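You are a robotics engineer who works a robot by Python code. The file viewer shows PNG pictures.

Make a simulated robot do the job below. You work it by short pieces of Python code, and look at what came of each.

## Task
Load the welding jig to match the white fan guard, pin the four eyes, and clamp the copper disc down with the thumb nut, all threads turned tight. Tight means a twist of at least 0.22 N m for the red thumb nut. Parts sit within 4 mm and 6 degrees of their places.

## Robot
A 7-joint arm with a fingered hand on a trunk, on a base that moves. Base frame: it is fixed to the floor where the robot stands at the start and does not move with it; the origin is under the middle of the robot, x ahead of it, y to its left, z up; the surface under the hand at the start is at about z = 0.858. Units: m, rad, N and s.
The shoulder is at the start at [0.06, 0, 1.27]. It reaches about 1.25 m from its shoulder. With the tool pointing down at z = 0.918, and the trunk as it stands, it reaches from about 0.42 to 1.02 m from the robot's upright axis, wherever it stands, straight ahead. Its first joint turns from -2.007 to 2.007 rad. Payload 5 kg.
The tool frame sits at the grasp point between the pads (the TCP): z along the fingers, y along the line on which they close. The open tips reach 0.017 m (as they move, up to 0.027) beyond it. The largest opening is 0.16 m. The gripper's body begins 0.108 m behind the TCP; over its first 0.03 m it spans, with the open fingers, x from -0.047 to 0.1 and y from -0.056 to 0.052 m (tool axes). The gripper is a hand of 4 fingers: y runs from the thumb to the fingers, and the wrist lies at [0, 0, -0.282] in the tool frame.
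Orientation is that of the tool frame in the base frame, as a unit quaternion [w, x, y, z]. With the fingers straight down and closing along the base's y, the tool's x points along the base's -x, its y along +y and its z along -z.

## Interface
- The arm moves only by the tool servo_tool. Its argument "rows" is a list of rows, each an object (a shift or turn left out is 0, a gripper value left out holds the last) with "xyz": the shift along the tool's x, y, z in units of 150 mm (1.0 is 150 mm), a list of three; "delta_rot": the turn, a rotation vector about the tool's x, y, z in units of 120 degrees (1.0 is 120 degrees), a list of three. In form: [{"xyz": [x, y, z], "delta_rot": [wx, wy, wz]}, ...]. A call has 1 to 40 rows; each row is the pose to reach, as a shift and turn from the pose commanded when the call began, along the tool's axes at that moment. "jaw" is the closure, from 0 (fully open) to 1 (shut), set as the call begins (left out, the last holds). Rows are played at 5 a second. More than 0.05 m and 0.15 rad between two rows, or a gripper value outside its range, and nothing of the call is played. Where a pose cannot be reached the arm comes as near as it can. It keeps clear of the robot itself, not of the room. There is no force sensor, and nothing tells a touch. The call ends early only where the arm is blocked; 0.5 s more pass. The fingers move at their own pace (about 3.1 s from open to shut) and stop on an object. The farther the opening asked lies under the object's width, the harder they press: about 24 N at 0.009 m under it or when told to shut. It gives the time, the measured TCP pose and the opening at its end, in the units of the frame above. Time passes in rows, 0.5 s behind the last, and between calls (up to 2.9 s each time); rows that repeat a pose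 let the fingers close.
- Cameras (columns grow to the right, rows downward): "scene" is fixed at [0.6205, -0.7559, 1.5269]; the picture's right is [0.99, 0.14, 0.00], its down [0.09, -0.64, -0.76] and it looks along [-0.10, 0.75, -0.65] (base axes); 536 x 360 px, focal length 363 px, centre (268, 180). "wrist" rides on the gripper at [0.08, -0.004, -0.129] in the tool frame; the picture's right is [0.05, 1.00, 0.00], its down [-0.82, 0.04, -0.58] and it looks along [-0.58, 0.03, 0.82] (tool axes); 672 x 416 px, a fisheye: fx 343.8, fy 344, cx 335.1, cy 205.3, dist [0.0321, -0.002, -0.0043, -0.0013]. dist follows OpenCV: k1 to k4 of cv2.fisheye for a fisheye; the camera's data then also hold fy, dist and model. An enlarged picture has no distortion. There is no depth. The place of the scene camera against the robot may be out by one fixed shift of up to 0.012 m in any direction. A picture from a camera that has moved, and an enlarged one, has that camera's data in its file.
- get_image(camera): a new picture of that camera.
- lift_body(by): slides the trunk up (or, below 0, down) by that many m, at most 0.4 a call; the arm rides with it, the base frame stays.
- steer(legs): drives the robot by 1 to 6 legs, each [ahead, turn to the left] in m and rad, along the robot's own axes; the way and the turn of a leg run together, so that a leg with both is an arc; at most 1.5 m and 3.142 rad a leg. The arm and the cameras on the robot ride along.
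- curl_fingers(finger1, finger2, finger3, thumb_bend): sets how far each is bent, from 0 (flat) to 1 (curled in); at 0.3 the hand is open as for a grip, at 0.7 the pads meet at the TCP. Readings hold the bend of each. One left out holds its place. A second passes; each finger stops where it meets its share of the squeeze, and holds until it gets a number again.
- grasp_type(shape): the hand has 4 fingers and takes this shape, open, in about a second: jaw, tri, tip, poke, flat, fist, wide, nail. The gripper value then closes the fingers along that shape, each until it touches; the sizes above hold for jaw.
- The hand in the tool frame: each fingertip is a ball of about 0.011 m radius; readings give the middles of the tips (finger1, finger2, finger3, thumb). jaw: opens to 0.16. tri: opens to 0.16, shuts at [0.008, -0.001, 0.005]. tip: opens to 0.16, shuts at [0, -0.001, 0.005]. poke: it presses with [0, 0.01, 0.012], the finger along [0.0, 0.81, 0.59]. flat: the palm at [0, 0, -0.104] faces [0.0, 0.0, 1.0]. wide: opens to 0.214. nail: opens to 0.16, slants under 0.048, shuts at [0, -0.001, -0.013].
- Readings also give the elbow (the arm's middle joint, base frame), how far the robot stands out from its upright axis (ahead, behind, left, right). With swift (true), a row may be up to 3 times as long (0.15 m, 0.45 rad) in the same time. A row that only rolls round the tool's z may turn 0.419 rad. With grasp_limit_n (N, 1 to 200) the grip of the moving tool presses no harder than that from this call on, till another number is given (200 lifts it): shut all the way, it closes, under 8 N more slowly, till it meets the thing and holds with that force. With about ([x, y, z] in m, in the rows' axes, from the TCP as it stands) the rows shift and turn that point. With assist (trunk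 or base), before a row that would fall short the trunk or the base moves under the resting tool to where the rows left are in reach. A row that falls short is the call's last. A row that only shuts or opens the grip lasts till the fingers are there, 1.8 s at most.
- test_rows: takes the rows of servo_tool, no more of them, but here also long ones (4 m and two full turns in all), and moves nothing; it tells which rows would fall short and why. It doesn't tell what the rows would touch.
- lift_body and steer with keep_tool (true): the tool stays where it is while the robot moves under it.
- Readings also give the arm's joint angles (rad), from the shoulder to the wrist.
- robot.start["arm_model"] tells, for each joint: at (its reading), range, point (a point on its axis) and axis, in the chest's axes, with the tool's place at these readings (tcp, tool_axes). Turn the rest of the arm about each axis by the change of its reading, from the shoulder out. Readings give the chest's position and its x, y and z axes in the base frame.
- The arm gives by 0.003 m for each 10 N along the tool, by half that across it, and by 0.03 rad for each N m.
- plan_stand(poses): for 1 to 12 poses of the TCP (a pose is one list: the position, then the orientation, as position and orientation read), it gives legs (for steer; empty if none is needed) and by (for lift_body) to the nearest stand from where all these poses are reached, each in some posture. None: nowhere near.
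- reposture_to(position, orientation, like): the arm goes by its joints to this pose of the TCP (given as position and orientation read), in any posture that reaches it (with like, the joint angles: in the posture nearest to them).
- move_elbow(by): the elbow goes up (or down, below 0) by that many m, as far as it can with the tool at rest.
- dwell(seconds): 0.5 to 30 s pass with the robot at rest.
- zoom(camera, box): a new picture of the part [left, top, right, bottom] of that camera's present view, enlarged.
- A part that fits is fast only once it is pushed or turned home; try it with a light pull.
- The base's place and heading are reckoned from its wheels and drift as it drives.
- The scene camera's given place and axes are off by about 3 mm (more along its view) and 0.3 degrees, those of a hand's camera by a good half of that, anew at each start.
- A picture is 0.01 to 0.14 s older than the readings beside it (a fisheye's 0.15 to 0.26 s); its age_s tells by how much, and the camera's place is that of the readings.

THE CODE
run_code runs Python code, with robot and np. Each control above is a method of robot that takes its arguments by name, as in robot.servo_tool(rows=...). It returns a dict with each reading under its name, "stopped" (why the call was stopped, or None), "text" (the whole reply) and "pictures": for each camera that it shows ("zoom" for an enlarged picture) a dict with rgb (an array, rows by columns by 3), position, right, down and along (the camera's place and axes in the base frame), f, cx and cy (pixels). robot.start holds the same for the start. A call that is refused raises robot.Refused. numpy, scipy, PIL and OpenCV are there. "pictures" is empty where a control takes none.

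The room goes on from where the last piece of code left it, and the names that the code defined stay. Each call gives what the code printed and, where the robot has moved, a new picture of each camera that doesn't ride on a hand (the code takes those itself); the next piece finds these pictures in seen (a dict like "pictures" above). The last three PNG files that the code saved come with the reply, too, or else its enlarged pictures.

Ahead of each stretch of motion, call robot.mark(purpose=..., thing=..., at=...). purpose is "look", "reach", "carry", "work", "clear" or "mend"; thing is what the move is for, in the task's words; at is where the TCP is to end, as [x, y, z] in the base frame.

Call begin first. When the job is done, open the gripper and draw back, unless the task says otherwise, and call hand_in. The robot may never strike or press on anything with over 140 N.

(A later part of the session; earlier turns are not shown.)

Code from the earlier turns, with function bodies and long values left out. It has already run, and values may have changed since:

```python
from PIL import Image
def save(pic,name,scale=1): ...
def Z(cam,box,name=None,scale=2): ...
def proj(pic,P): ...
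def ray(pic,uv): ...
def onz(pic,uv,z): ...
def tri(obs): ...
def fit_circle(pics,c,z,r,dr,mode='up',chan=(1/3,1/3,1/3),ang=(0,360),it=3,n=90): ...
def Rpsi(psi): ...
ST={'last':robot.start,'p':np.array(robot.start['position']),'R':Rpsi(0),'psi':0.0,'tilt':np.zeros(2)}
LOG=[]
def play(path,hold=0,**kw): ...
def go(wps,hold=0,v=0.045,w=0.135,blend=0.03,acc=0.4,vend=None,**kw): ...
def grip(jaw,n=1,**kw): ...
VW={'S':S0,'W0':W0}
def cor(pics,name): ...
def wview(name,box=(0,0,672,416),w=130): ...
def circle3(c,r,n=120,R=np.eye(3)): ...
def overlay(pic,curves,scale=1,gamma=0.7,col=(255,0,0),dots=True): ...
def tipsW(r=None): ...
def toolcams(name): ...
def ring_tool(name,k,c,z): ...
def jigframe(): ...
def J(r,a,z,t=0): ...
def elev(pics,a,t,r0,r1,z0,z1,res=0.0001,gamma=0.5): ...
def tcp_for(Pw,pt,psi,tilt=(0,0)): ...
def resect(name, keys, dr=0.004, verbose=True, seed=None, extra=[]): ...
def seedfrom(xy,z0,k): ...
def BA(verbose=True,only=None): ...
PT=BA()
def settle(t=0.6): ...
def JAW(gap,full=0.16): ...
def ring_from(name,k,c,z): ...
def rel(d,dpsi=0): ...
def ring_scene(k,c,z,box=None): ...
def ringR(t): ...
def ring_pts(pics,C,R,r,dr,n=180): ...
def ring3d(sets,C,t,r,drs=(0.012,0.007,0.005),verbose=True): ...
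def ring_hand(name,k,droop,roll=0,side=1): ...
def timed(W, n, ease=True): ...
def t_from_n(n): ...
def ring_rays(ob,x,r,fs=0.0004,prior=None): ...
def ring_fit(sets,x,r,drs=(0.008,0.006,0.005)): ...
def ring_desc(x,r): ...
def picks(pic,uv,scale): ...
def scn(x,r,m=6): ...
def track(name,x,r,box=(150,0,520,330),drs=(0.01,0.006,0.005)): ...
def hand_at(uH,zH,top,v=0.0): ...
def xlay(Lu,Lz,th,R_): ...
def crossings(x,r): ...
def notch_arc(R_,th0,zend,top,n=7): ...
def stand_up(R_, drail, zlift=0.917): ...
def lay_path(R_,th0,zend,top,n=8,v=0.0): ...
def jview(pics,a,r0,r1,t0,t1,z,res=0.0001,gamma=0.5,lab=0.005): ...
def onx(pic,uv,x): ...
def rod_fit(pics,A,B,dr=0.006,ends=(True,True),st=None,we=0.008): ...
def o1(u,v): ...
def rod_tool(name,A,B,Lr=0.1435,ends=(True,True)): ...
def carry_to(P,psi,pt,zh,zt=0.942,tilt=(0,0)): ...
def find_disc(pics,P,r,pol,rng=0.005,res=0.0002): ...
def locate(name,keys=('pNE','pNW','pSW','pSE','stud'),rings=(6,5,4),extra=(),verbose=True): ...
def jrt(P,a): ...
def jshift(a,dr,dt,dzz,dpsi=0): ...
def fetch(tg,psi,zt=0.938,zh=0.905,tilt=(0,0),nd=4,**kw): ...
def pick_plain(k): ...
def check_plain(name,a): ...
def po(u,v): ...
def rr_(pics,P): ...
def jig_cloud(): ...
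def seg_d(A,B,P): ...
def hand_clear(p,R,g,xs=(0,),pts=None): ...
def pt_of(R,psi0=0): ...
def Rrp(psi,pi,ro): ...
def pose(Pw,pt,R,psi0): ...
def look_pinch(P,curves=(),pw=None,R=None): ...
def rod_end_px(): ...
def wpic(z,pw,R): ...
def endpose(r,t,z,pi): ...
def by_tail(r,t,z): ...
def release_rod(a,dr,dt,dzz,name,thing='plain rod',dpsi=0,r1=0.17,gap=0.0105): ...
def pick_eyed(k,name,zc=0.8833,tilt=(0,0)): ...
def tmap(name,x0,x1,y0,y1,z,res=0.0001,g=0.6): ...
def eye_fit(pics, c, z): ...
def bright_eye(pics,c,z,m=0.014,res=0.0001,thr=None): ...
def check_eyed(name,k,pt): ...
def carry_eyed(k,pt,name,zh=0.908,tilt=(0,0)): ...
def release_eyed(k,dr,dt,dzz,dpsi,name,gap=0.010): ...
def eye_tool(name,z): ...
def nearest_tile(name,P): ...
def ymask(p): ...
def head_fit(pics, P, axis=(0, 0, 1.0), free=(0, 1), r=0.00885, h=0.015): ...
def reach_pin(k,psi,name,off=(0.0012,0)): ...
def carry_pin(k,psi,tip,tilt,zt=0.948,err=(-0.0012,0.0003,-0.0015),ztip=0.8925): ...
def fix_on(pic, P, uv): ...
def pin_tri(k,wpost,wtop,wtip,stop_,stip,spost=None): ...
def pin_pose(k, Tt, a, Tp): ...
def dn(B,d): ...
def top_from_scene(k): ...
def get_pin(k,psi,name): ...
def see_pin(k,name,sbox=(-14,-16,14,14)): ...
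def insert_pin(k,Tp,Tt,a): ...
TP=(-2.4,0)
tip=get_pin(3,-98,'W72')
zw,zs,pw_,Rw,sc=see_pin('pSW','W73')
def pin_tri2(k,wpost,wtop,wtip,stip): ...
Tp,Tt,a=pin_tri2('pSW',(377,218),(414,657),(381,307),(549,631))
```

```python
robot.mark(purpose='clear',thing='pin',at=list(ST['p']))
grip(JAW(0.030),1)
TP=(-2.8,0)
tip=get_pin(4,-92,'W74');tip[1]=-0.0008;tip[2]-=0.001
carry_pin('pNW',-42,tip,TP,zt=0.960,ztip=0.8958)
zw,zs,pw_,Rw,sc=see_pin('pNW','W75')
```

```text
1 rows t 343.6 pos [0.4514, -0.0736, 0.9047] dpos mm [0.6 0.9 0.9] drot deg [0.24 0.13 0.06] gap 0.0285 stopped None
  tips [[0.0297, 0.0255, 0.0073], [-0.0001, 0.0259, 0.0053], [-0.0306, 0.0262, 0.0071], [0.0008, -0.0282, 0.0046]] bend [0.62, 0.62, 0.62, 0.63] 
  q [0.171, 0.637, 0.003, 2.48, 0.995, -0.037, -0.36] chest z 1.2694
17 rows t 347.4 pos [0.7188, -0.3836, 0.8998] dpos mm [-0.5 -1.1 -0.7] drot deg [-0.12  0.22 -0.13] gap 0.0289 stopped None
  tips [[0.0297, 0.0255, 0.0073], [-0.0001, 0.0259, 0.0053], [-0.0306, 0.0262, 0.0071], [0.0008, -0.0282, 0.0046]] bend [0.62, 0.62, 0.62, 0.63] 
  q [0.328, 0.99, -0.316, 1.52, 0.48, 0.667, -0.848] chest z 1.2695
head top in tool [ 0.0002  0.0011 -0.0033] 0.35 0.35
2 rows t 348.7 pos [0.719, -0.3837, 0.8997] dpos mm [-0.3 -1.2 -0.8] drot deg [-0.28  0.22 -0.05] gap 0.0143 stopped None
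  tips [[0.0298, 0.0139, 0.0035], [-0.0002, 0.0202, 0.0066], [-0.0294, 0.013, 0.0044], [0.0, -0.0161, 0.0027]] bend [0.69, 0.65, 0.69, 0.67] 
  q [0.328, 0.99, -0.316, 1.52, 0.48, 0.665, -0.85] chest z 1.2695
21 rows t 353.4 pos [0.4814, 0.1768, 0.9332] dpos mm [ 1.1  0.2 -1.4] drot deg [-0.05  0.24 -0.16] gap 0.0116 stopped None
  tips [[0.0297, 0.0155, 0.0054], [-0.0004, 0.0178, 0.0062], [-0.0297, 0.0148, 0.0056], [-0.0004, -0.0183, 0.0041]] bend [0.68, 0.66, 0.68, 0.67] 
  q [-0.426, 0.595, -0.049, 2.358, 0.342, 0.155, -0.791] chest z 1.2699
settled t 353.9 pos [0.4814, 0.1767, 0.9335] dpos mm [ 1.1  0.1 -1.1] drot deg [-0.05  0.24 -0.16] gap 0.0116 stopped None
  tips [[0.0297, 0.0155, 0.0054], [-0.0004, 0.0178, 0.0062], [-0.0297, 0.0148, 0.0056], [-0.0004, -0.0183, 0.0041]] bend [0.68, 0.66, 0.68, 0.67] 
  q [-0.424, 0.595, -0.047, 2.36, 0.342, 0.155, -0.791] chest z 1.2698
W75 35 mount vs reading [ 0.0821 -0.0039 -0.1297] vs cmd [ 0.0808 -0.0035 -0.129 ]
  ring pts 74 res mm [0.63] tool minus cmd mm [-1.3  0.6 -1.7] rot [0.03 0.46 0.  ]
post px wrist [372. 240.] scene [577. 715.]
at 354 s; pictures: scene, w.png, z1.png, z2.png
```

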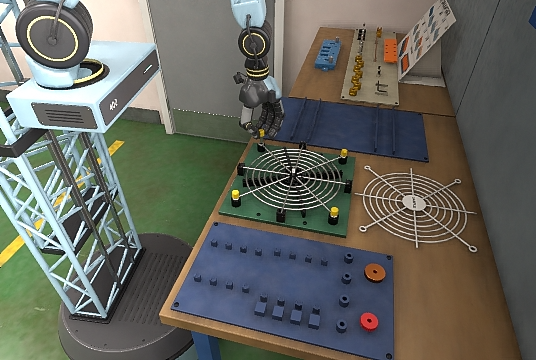

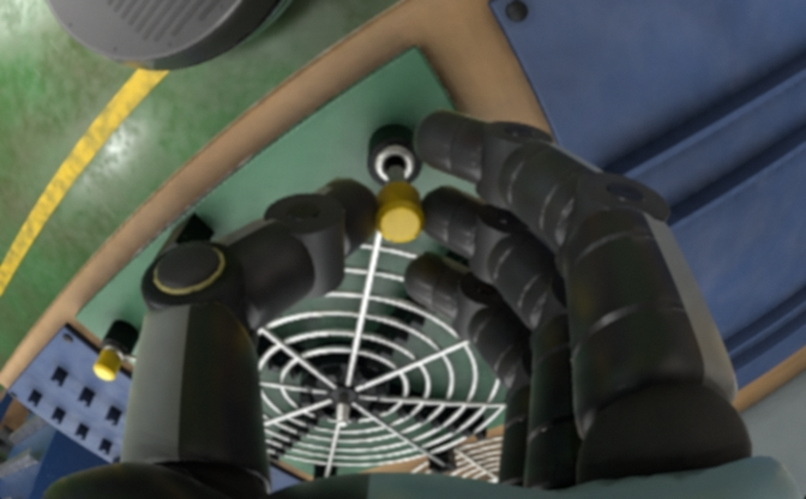

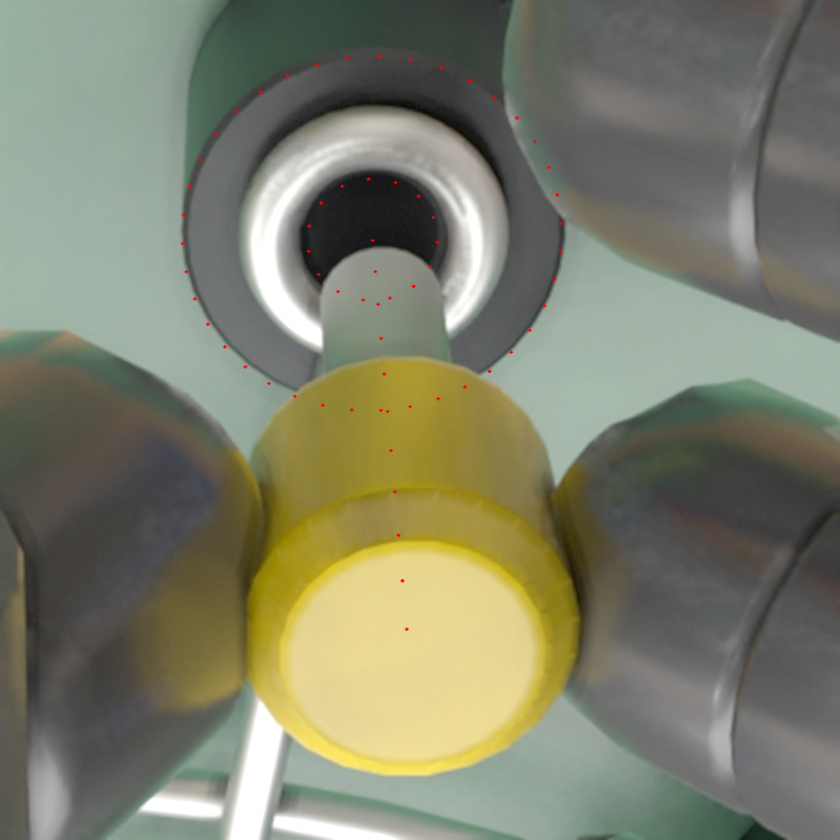

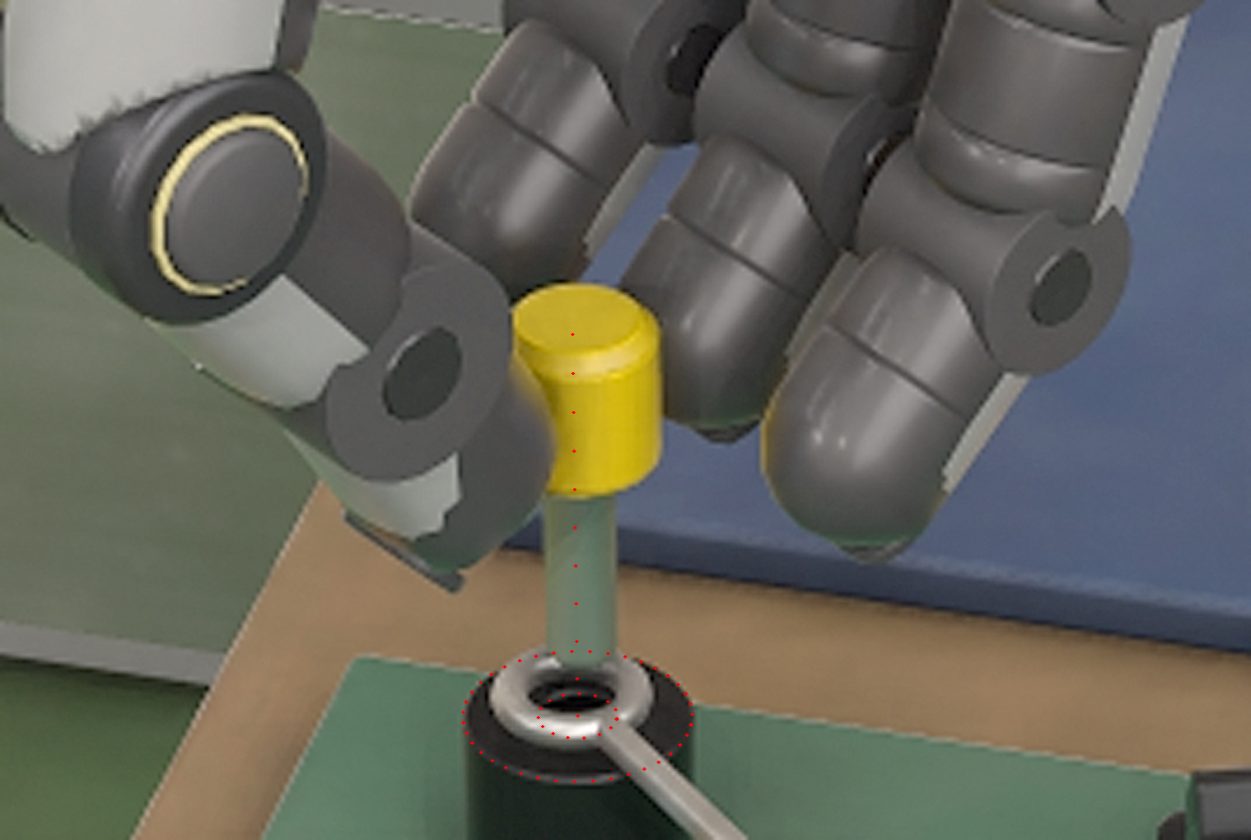

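```python
Tp,Tt,a=pin_tri('pNW',(373,233),(412,655),(384,308),(578,318),(582,633))
assert abs(Tp[2]-PT['pNW'][2]-0.053)<0.003 and np.degrees(np.arccos(a[2]))<5
B0=insert_pin('pNW',Tp,Tt,a)
```

```text
top-post mm [ 0.7 -0.4 52.2] [0.03 0.03] tip-post [ 0.6  0.  11. ] [0.11 0.11] len 41.3
axis lean (level tool x,y) deg [-0.5 -0.3] top in tool [-0.0008  0.0012 -0.0033] tip in tool [-0.0007 -0.0006  0.0379]
[-0.0007  0.0004  0.      0.0133  0.2948 -0.5434]
10 rows t 356.1 pos [0.4794, 0.177, 0.9057] dpos mm [-0.1  0.   0.4] drot deg [-0.23  0.12 -0.15] gap 0.0116 stopped None
  tips [[0.0297, 0.0155, 0.0054], [-0.0004, 0.0178, 0.0062], [-0.0297, 0.0148, 0.0056], [-0.0004, -0.0183, 0.0041]] bend [0.68, 0.66, 0.68, 0.67] 
  q [-0.414, 0.658, -0.026, 2.354, 0.344, 0.087, -0.787] chest z 1.2698
at 356 s; pictures: scene, z2.png, z1.png
```

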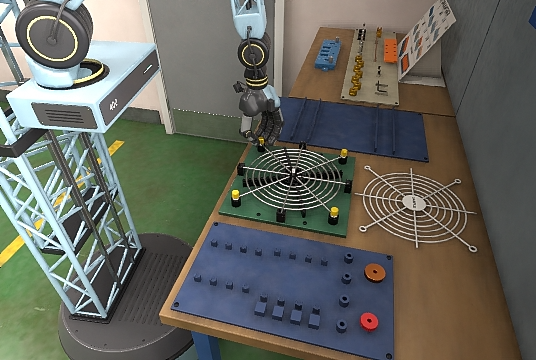

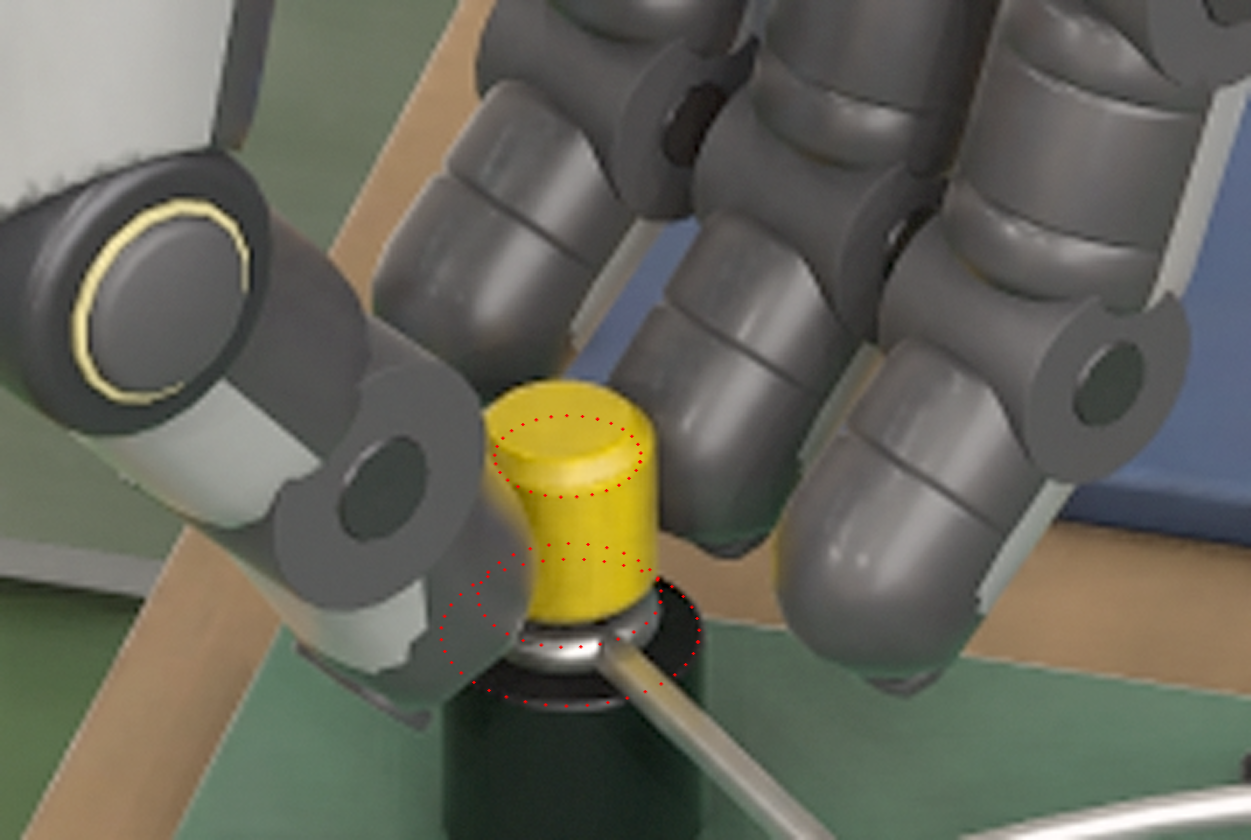

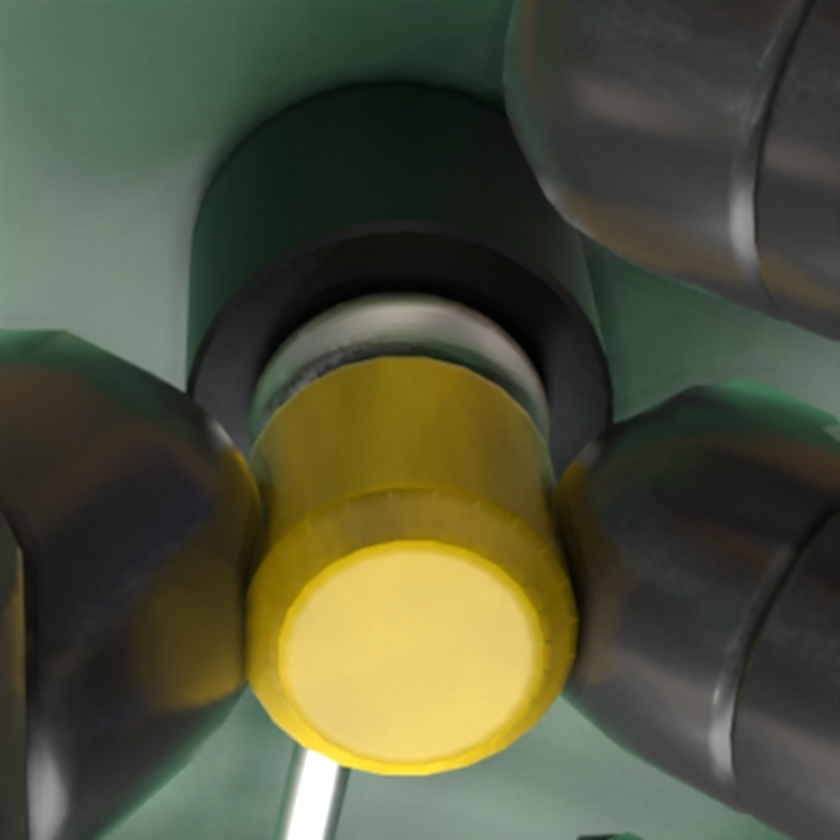

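```python
s=robot.get_image(camera='scene')['pictures']['scene'];DS={}
D0=np.array([0.7935,-0.249,0.870]);N0=np.array([0.7714,-0.3684,0.8745])
for nm,P in (('d',D0),('n',N0)):
    u=proj(s,P-[0,0,0.005]);DS[nm]=cor([Z('scene',[int(u[0]-18),int(u[1]-13),int(u[0]+18),int(u[1]+13)])],'S')[0]
def cvs(P,r): return [circle3(P,r,50),circle3(np.r_[P[:2],0.8585],r,50),circle3(P,0.0045,16)]
Image.fromarray(np.vstack([overlay(DS['d'],cvs(D0,0.0215),1.7),overlay(DS['n'],cvs(N0,0.0165),1.7)])).save('z1.png')
out=[]
for nm,P,r_ in (('W59',D0,0.0215),('W62',D0,0.0215),('W69',D0,0.0215),('W65',N0,0.0165),('W70',N0,0.0165),('W72',N0,0.0165)):
    if nm not in VW: continue
    b=nearest_tile(nm,P-[0,0,0.005]);out.append(overlay(b,cvs(P,r_),0.8))
out+=[np.zeros_like(out[0])]*(4-len(out))
Image.fromarray(np.vstack([np.hstack(out[:2]),np.hstack(out[2:4])])).save('z2.png')
```

```text
at 356 s; pictures: z1.png, z2.png
```

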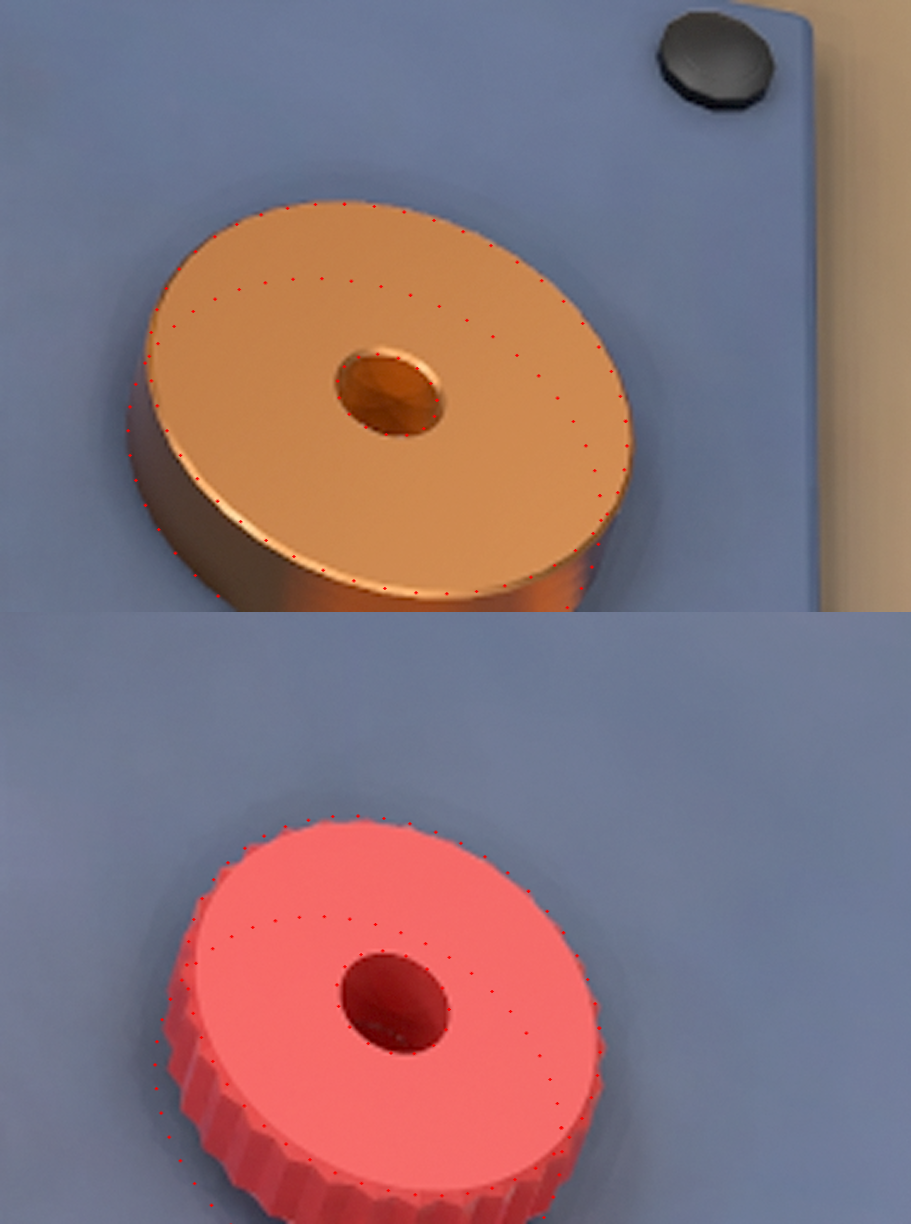

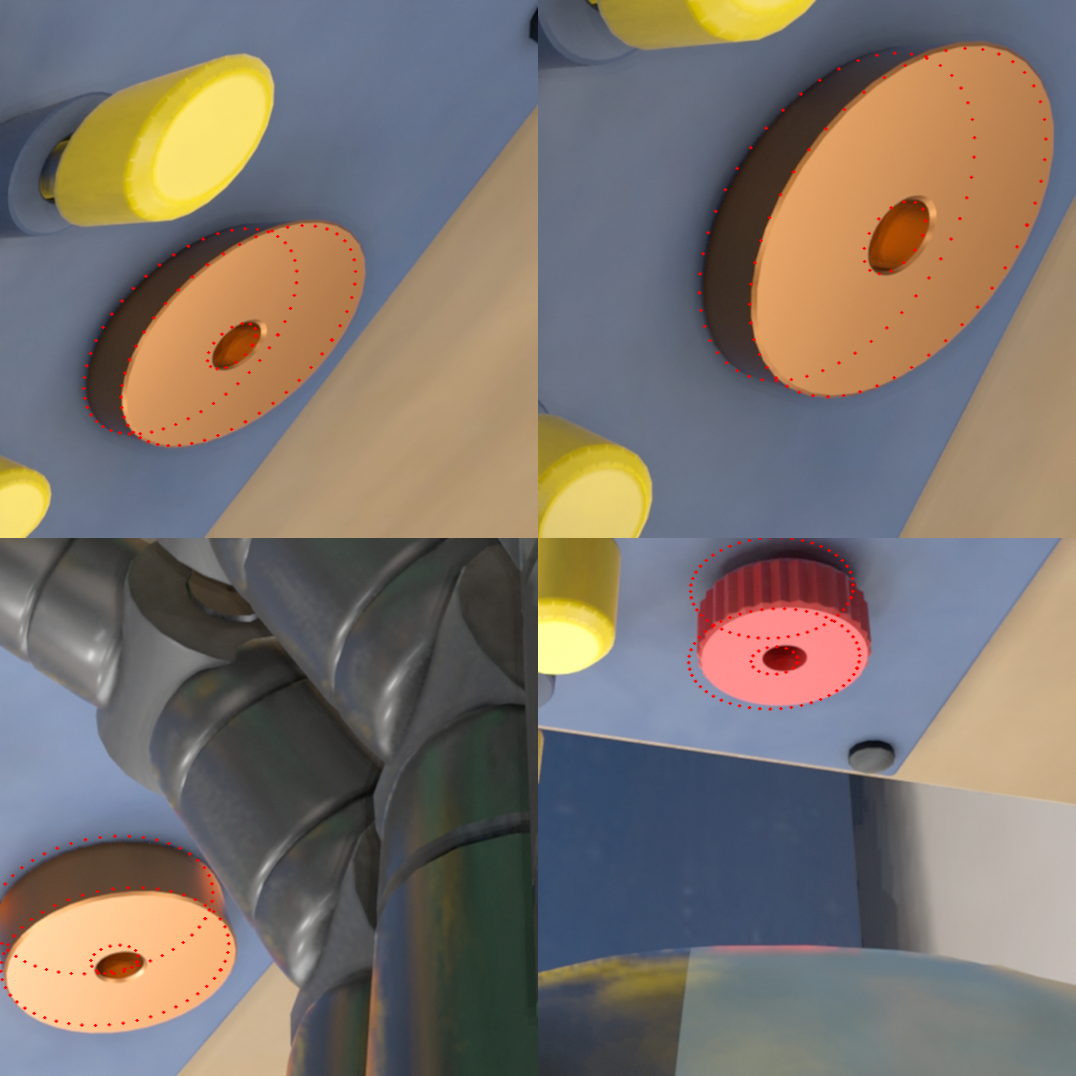

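```python
robot.mark(purpose='clear',thing='pin',at=list(ST['p']))
grip(JAW(0.030),1)
c=np.array([D0[0]+0.0008,D0[1]+0.0002,0.8785]);robot.mark(purpose='reach',thing='copper disc',at=list(c))
fetch(c,-96.5,zt=0.95,zh=0.905,tilt=(0,0),jaw=JAW(0.054),grasp_limit_n=20)
settle(0.5)
f=wview('W76',w=110);save(f,'w.png',1.5)
def disc_in_tool(z0,r=0.0045,box=(270,110,400,240),P=(0,0)):
    z=toolcams([Z('wrist',list(box))])[0];o=fit_circle([z],P,z0,r+0.0003,0.003,'up',chan=(0.2,0.4,0.4));return z,o
zt0=ST['last']['position'][2]-0.0007-0.8705
z,o=disc_in_tool(zt0);print(zt0,o)
tp=np.array(ST['last']['fingertips'])
Image.fromarray(overlay(z,[circle3(o[0],0.005,20),circle3(o[0],0.022,60),np.array([[0,0,zt0]])],1.3)).save('z1.png')
s=robot.get_image(camera='scene')['pictures']['scene'];u=proj(s,D0);zs=cor([Z('scene',[int(u[0]-33),int(u[1]-22),int(u[0]+33),int(u[1]+22)])],'S')[0];save(zs,'z2.png',2.2)
```

```text
1 rows t 357.5 pos [0.4793, 0.1771, 0.9061] dpos mm [-0.2  0.1  0.8] drot deg [-0.28  0.02 -0.15] gap 0.0297 stopped None
  tips [[0.0297, 0.0247, 0.0063], [0.0, 0.0261, 0.0066], [-0.0298, 0.0243, 0.0066], [-0.0003, -0.0278, 0.0043]] bend [0.63, 0.62, 0.63, 0.63] 
  q [-0.414, 0.658, -0.026, 2.354, 0.344, 0.087, -0.787] chest z 1.2698
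20 rows t 361.8 pos [0.7948, -0.2487, 0.8772] dpos mm [ 0.5  0.1 -1.3] drot deg [-0.09 -0.08 -0.34] gap 0.0537 stopped None
  tips [[0.0287, 0.0369, 0.0064], [0.0, 0.0368, 0.0069], [-0.0295, 0.0375, 0.0064], [0.0002, -0.0401, 0.0036]] bend [0.57, 0.57, 0.57, 0.57] 
  q [0.086, 1.075, -0.386, 1.422, 0.513, 0.744, -0.559] chest z 1.2701
settled t 362.3 pos [0.7943, -0.2488, 0.8771] dpos mm [ 0.   0.  -1.4] drot deg [-0.16  0.01 -0.34] gap 0.0537 stopped None
  tips [[0.0287, 0.0369, 0.0064], [0.0, 0.0368, 0.0069], [-0.0295, 0.0375, 0.0064], [0.0002, -0.0401, 0.0036]] bend [0.57, 0.57, 0.57, 0.57] 
  q [0.087, 1.075, -0.386, 1.424, 0.513, 0.742, -0.56] chest z 1.2701
W76 35 mount vs reading [ 0.0795 -0.0035 -0.1303] vs cmd [ 0.0794 -0.0043 -0.1289]
0.005899999999999905 (array([-0.00161182,  0.0009716 ,  0.0059    ]), np.float64(0.004135694648883661), np.float64(0.0004002092479431687), np.float64(0.5))
at 362 s; pictures: scene, w.png, z1.png, z2.png
```

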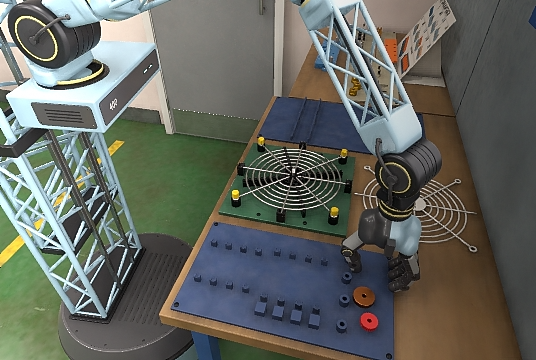

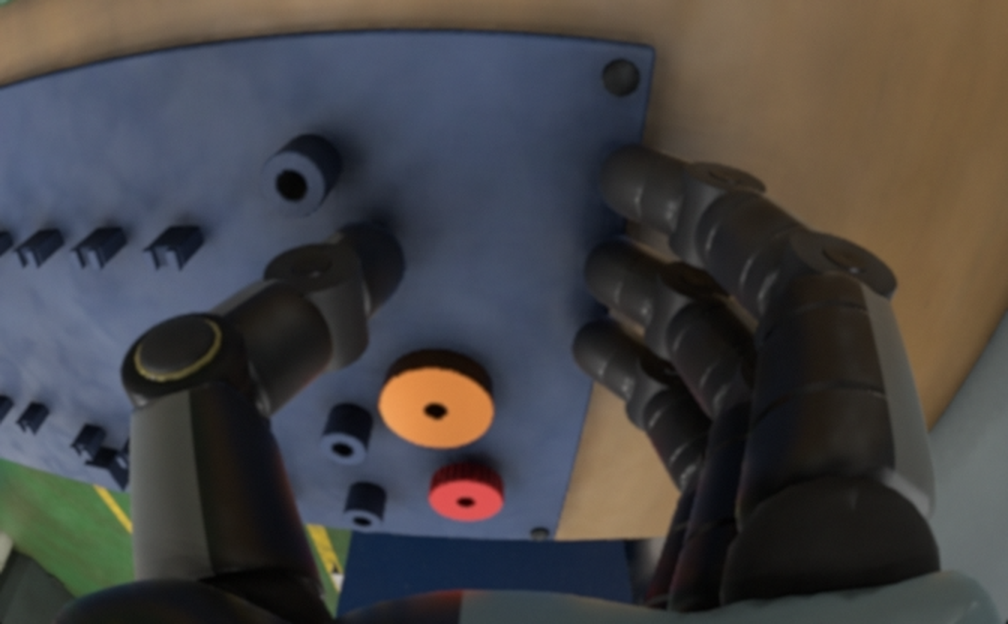

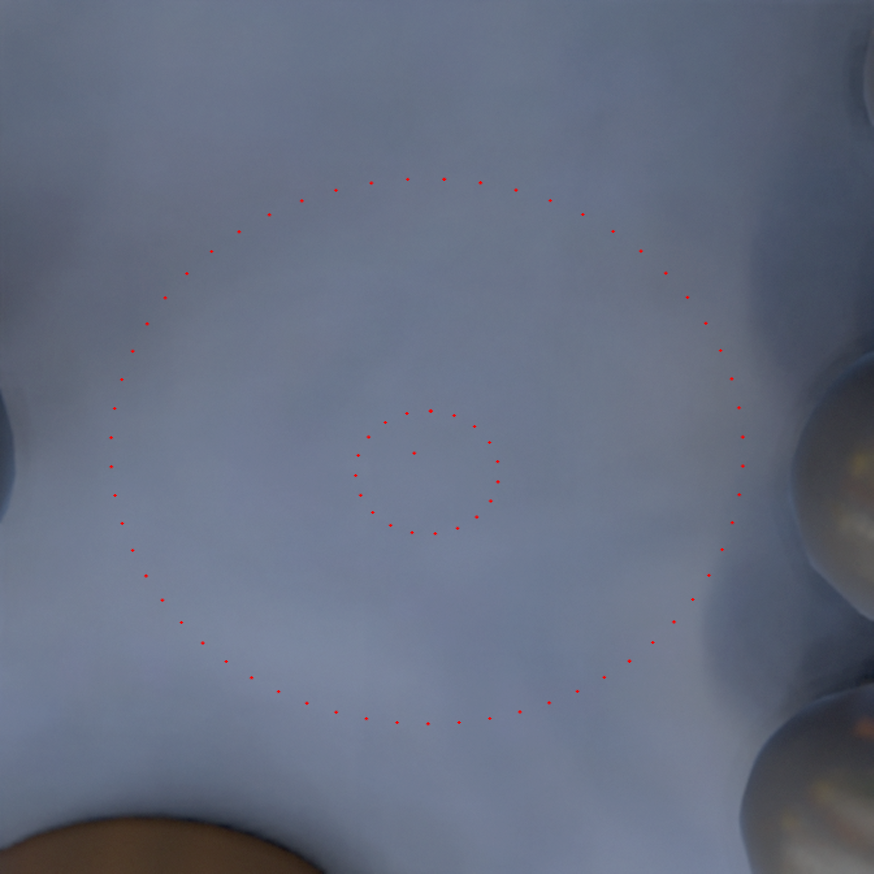

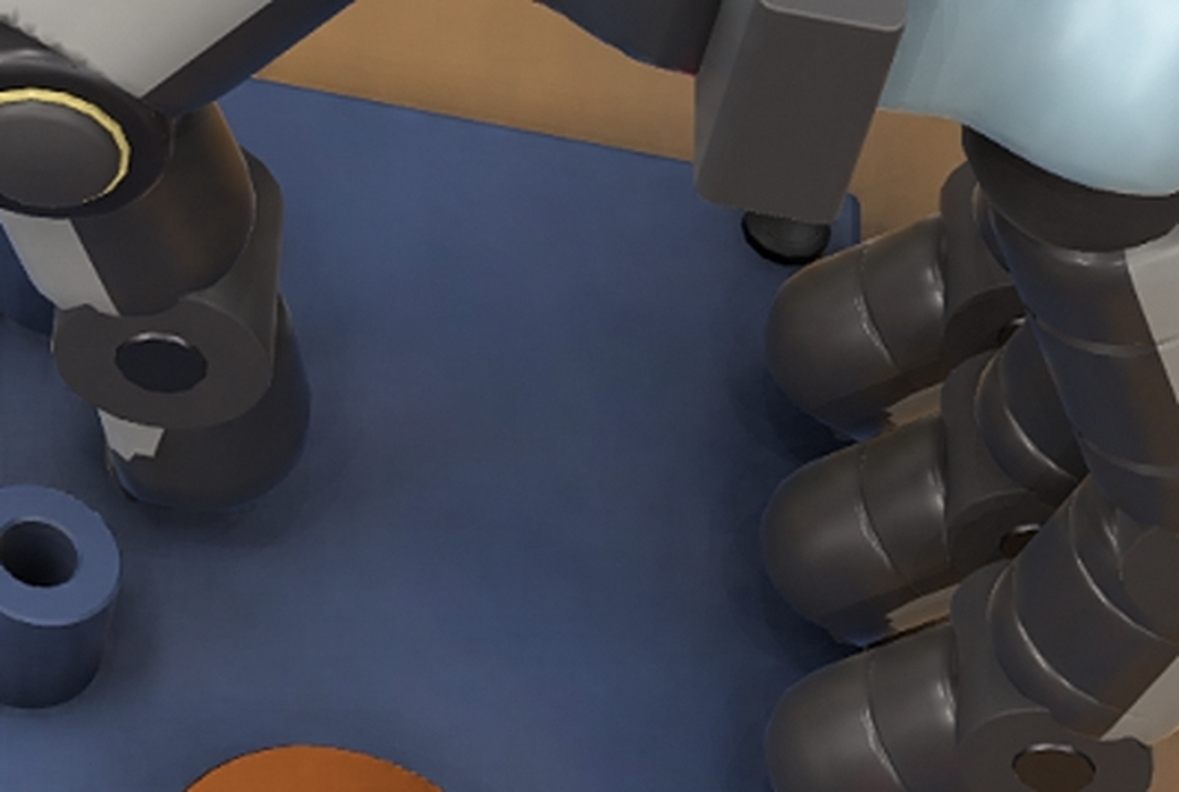

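```python
p_=LOG[-1][0];print(np.round(p_,4));print(LOG[-1][2])
s=robot.get_image(camera='scene')['pictures']['scene']
za=Z('scene',[205,135,425,345]);save(za,'z1.png',2.4)
zb=cor([Z('scene',[335,270,410,340])],'S')[0];save(zb,'z2.png',2)
print(onz(cor([s],'S')[0],(364.5,295.5),0.8705))
```

```text
[[  0.4795   0.177    0.9233 -42.3894  -2.5052  -0.5434]
 [  0.49     0.1628   0.9498 -44.6925  -2.4219  -0.5253]
 [  0.5167   0.1267   0.95   -49.0721  -2.2092  -0.4792]
 [  0.5434   0.0905   0.95   -53.447   -1.9965  -0.433 ]
 [  0.5702   0.0544   0.95   -57.8219  -1.7837  -0.3869]
 [  0.5969   0.0182   0.95   -62.1968  -1.571   -0.3407]
 [  0.6236  -0.018    0.95   -66.5717  -1.3582  -0.2946]
 [  0.6504  -0.0541   0.95   -70.9466  -1.1454  -0.2484]
 [  0.6771  -0.0903   0.95   -75.3215  -0.9327  -0.2023]
 [  0.7038  -0.1264   0.95   -79.6964  -0.7199  -0.1562]
 [  0.7306  -0.1626   0.95   -84.0713  -0.5072  -0.11  ]
 [  0.7573  -0.1988   0.95   -88.4462  -0.2944  -0.0639]
 [  0.7808  -0.2306   0.95   -92.2961  -0.1072  -0.0232]
 [  0.7939  -0.2483   0.9346 -95.1241  -0.0028  -0.0006]
 [  0.7943  -0.2488   0.9149 -96.0603   0.       0.    ]
 [  0.7943  -0.2488   0.905  -96.5      0.       0.    ]
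 [  0.7943  -0.2488   0.8957 -96.5      0.       0.    ]
 [  0.7943  -0.2488   0.8878 -96.5      0.       0.    ]
 [  0.7943  -0.2488   0.8819 -96.5      0.       0.    ]
 [  0.7943  -0.2488   0.8785 -96.5      0.       0.    ]]
time_s: 361.8
position: [0.7948, -0.2487, 0.8772]
orientation: [0.001, 0.744, 0.668, 0.0]
finger_gap: 0.0537
shape: jaw
bend: [0.57, 0.57, 0.57, 0.57]
fingertips: [[0.0287, 0.0369, 0.0064], [0.0, 0.0368, 0.0069], [-0.0295, 0.0375, 0.0064], [0.0002, -0.0401, 0.0036]]
joint angles: [0.086, 1.075, -0.386, 1.422, 0.513, 0.744, -0.559]
elbow: [0.5147, -0.0563, 1.474]
joints allow a turn about the tool's z of: [3.84, -3.491]
trunk travel left (down, up): [-0.625, 0.365]
robot x, y, heading: [0.0015, 0.0032, -0.007]
stands out: [0.881, 0.31, 0.35, 0.35]
chest position: [0.0007, -0.0002, 1.2701]
chest axes: [[1.0, 0.0, -0.0002], [0.0, 1.0, 0.0], [0.0002, 0.0, 1.0]]
[ 0.76672376 -0.31170698  0.8705    ]
at 362 s; pictures: z1.png, z2.png
```

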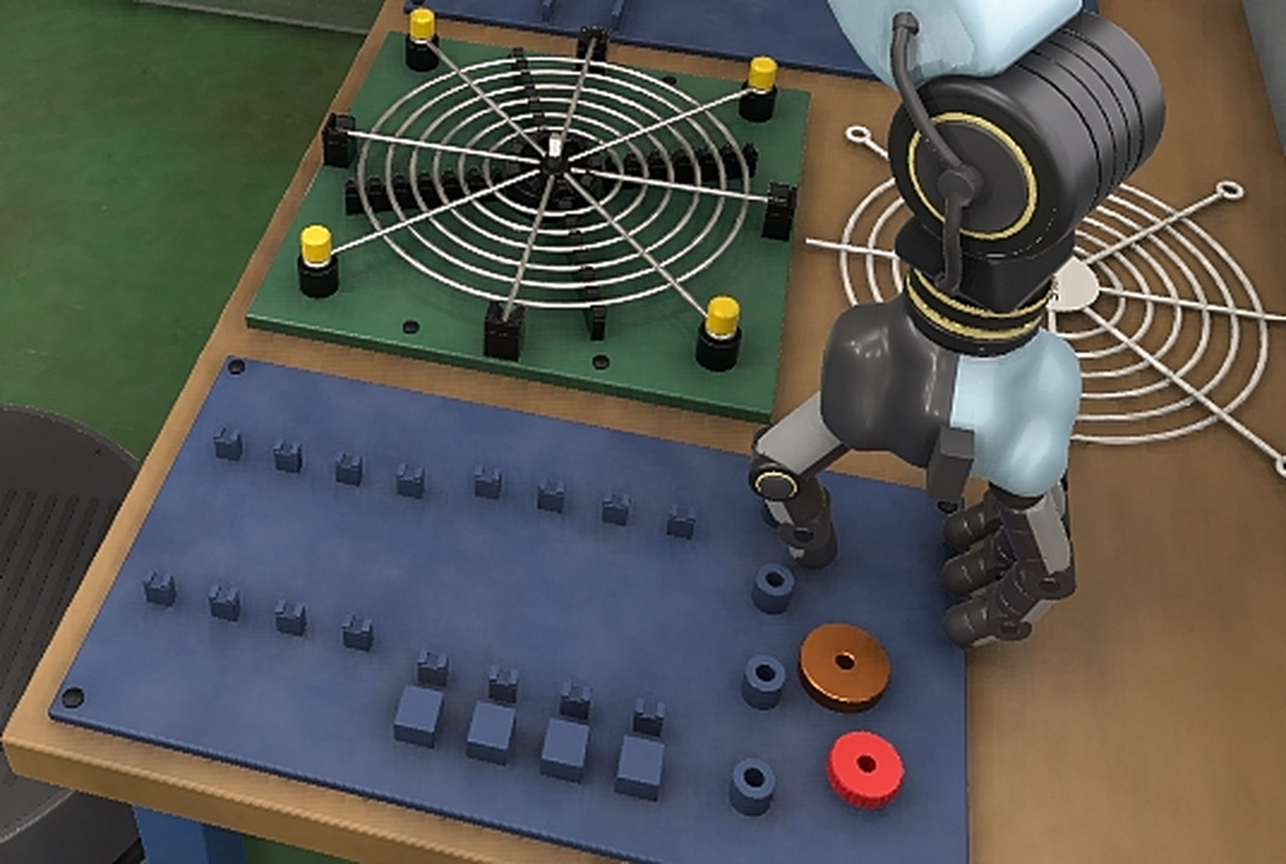

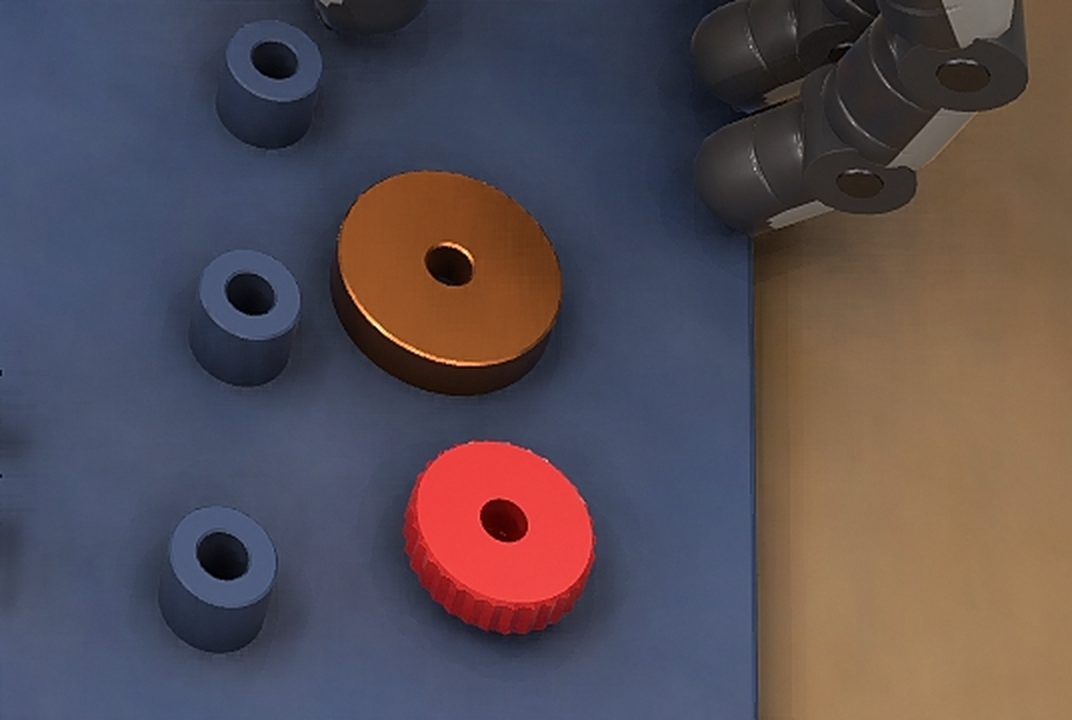

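```python
o1=fit_circle([zb],(0.7667,-0.3117),0.8705,0.0215,0.003,'down',chan=(1,0,-1),ang=(-20,160));print(o1)
o2=fit_circle([zb],(0.7667,-0.3117),0.8705,0.0047,0.002,'up',chan=(1,0,0));print(o2)
print(np.round(onz(zb,(450/2,263/2),0.8705),4),np.round(onz(zb,(504/2,519/2),0.8745),4))
D1=onz(zb,(450/2,263/2),0.8705)
c=np.array([D1[0]+0.0008,D1[1]+0.0002,0.896]);robot.mark(purpose='reach',thing='copper disc',at=[c[0],c[1],0.877])
p0=ST['p'].copy()
go([(p0[0],p0[1],0.908,-94),(c[0],c[1],0.908,-34),(c[0],c[1],c[2],-32)],blend=0.018,vend=0.25,jaw=JAW(0.053))
settle(0.5)
f=wview('W77',w=110);save(f,'w.png',1.5)
zt0=ST['last']['position'][2]-0.0007-0.8705
z,o=disc_in_tool(zt0,box=(270,90,400,220));print(zt0,o)
Image.fromarray(overlay(z,[circle3(o[0],0.005,20),circle3(o[0],0.022,60),np.array([[0,0,zt0]])],1.3)).save('z1.png')
```

```text
(array([ 0.76578489, -0.31236774,  0.8705    ]), np.float64(0.021741831773897102), np.float64(2.3517158717295192e-05), np.float64(1.0))
(array([ 0.76562212, -0.31250748,  0.8705    ]), np.float64(0.0045105043230230625), np.float64(0.00010142838421313199), np.float64(0.9666666666666667))
[ 0.766  -0.312   0.8705] [ 0.7716 -0.3682  0.8745]
11 rows t 365.1 pos [0.7665, -0.3119, 0.8951] dpos mm [-0.3 -0.1 -0.9] drot deg [-0.14 -0.08  0.05] gap 0.0532 stopped None
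  tips [[0.0287, 0.0369, 0.0064], [0.0, 0.0368, 0.0069], [-0.0295, 0.0375, 0.0064], [0.0003, -0.0387, 0.0044]] bend [0.57, 0.57, 0.57, 0.57] 
  q [0.332, 1.005, -0.133, 1.447, 0.178, 0.7, -1.55] chest z 1.2702
settled t 365.6 pos [0.7667, -0.3119, 0.8949] dpos mm [-0.1 -0.1 -1.1] drot deg [-0.11  0.03 -0.06] gap 0.0532 stopped None
  tips [[0.0287, 0.0369, 0.0064], [0.0, 0.0368, 0.0069], [-0.0295, 0.0375, 0.0064], [0.0003, -0.0387, 0.0044]] bend [0.57, 0.57, 0.57, 0.57] 
  q [0.332, 1.005, -0.133, 1.445, 0.176, 0.702, -1.55] chest z 1.2702
W77 35 mount vs reading [ 0.0811 -0.0045 -0.1294] vs cmd [ 0.0811 -0.005  -0.1283]
0.023699999999999943 (array([-0.00145139,  0.00004798,  0.0237    ]), np.float64(0.00489729670391475), np.float64(1.836687588405682e-05), np.float64(0.8444444444444444))
at 366 s; pictures: scene, w.png, z1.png
```

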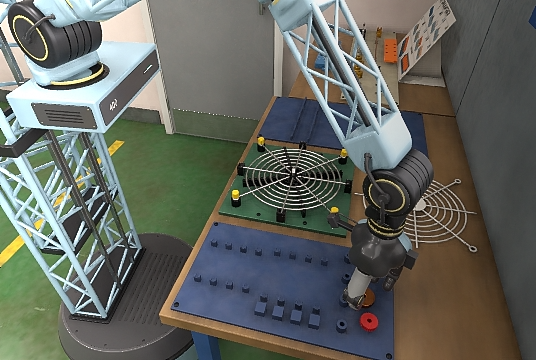

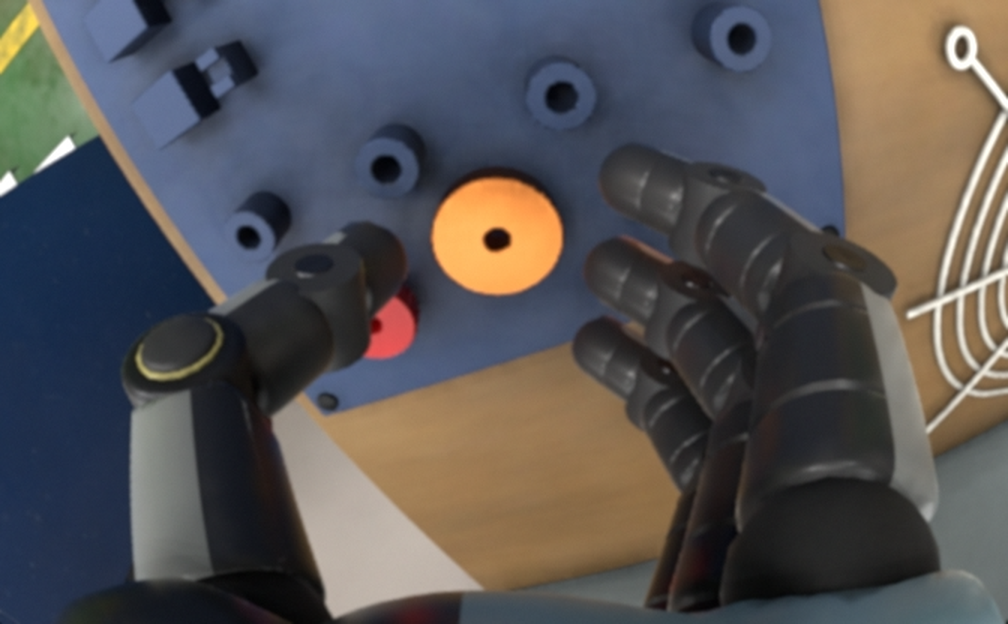

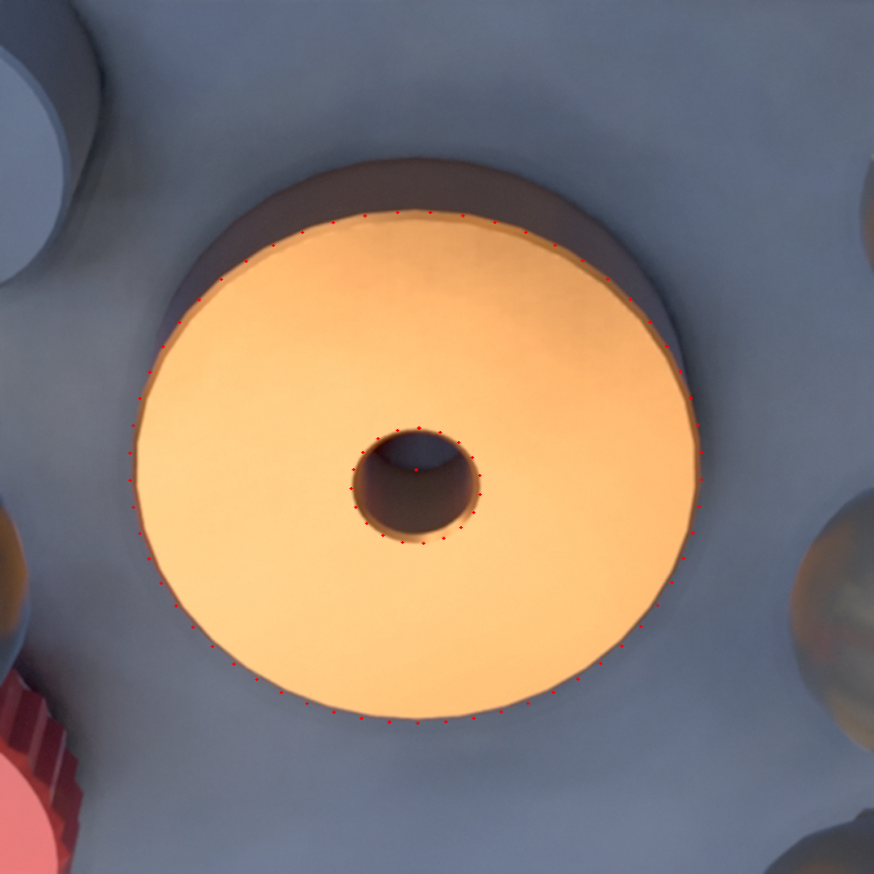

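```python
B=np.array(rel((-0.0014,0,0)));B[2]=0.8770
robot.mark(purpose='reach',thing='copper disc',at=list(B[:3]))
play(timed([B],5,ease='cos'))
r=grip(JAW(0.034),2,grasp_limit_n=20)
z0_,oa=disc_in_tool(0.0055);print(oa)
assert 0.037<r['finger_gap']<0.046
robot.mark(purpose='carry',thing='copper disc',at=[*PT['stud'][:2],0.91])
play(np.array([dn(B,-d) for d in (0.002,0.007,0.013,0.016)]))
settle(0.5)
z1_,ob=disc_in_tool(0.0055);print(ob)
Image.fromarray(np.hstack([overlay(z,[circle3(oa[0],0.0049,20),circle3(oa[0],0.02175,60)],1) for z in (z0_,z1_)])).save('z1.png')
s=robot.get_image(camera='scene')['pictures']['scene'];u=proj(s,D1+[0,0,0.012]);zs=cor([Z('scene',[int(u[0]-30),int(u[1]-20),int(u[0]+30),int(u[1]+20)])],'S')[0];save(zs,'z2.png',2.2)
```

```text
5 rows t 366.8 pos [0.7682, -0.3126, 0.8763] dpos mm [ 0.2 -0.  -0.7] drot deg [-0.14 -0.08 -0.06] gap 0.0532 stopped None
  tips [[0.0287, 0.0369, 0.0064], [0.0, 0.0368, 0.0069], [-0.0295, 0.0375, 0.0064], [0.0003, -0.0387, 0.0044]] bend [0.57, 0.57, 0.57, 0.57] 
  q [0.337, 1.035, -0.126, 1.431, 0.176, 0.686, -1.55] chest z 1.2702
2 rows t 367.8 pos [0.767, -0.3122, 0.8768] dpos mm [-1.   0.4 -0.2] drot deg [-0.11  0.03  0.16] gap 0.0394 stopped None
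  tips [[0.0304, 0.0297, 0.0061], [0.0004, 0.0309, 0.0059], [-0.0306, 0.0279, 0.0065], [0.0001, -0.0313, 0.0039]] bend [0.61, 0.6, 0.61, 0.6] 
  q [0.335, 1.035, -0.127, 1.433, 0.176, 0.684, -1.548] chest z 1.2701
(array([ 0.00006134, -0.00016634,  0.0055    ]), np.float64(0.00489783594459762), np.float64(1.8874839125204105e-05), np.float64(0.8444444444444444))
4 rows t 369.1 pos [0.7685, -0.3136, 0.8928] dpos mm [ 0.5 -1.  -0.2] drot deg [-0.11  0.03  0.05] gap 0.0323 stopped None
  tips [[0.0302, 0.0263, 0.0066], [0.0003, 0.0272, 0.006], [-0.0301, 0.0278, 0.0057], [-0.0004, -0.0293, 0.004]] bend [0.62, 0.62, 0.62, 0.62] 
  q [0.335, 1.012, -0.127, 1.435, 0.171, 0.703, -1.546] chest z 1.2702
settled t 369.6 pos [0.7686, -0.3137, 0.8924] dpos mm [ 0.6 -1.1 -0.6] drot deg [-0.11  0.03  0.05] gap 0.0323 stopped None
  tips [[0.0302, 0.0263, 0.0066], [0.0007, 0.0281, 0.0068], [-0.0301, 0.0278, 0.0057], [0.0006, -0.0298, 0.004]] bend [0.62, 0.61, 0.62, 0.62] 
  q [0.335, 1.014, -0.127, 1.435, 0.171, 0.703, -1.546] chest z 1.2702
(array([0.00009464, 0.00032189, 0.0055    ]), np.float64(0.004473304194447496), np.float64(0.00048756940100778403), np.float64(0.4444444444444444))
at 370 s; pictures: scene, z1.png, z2.png
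```

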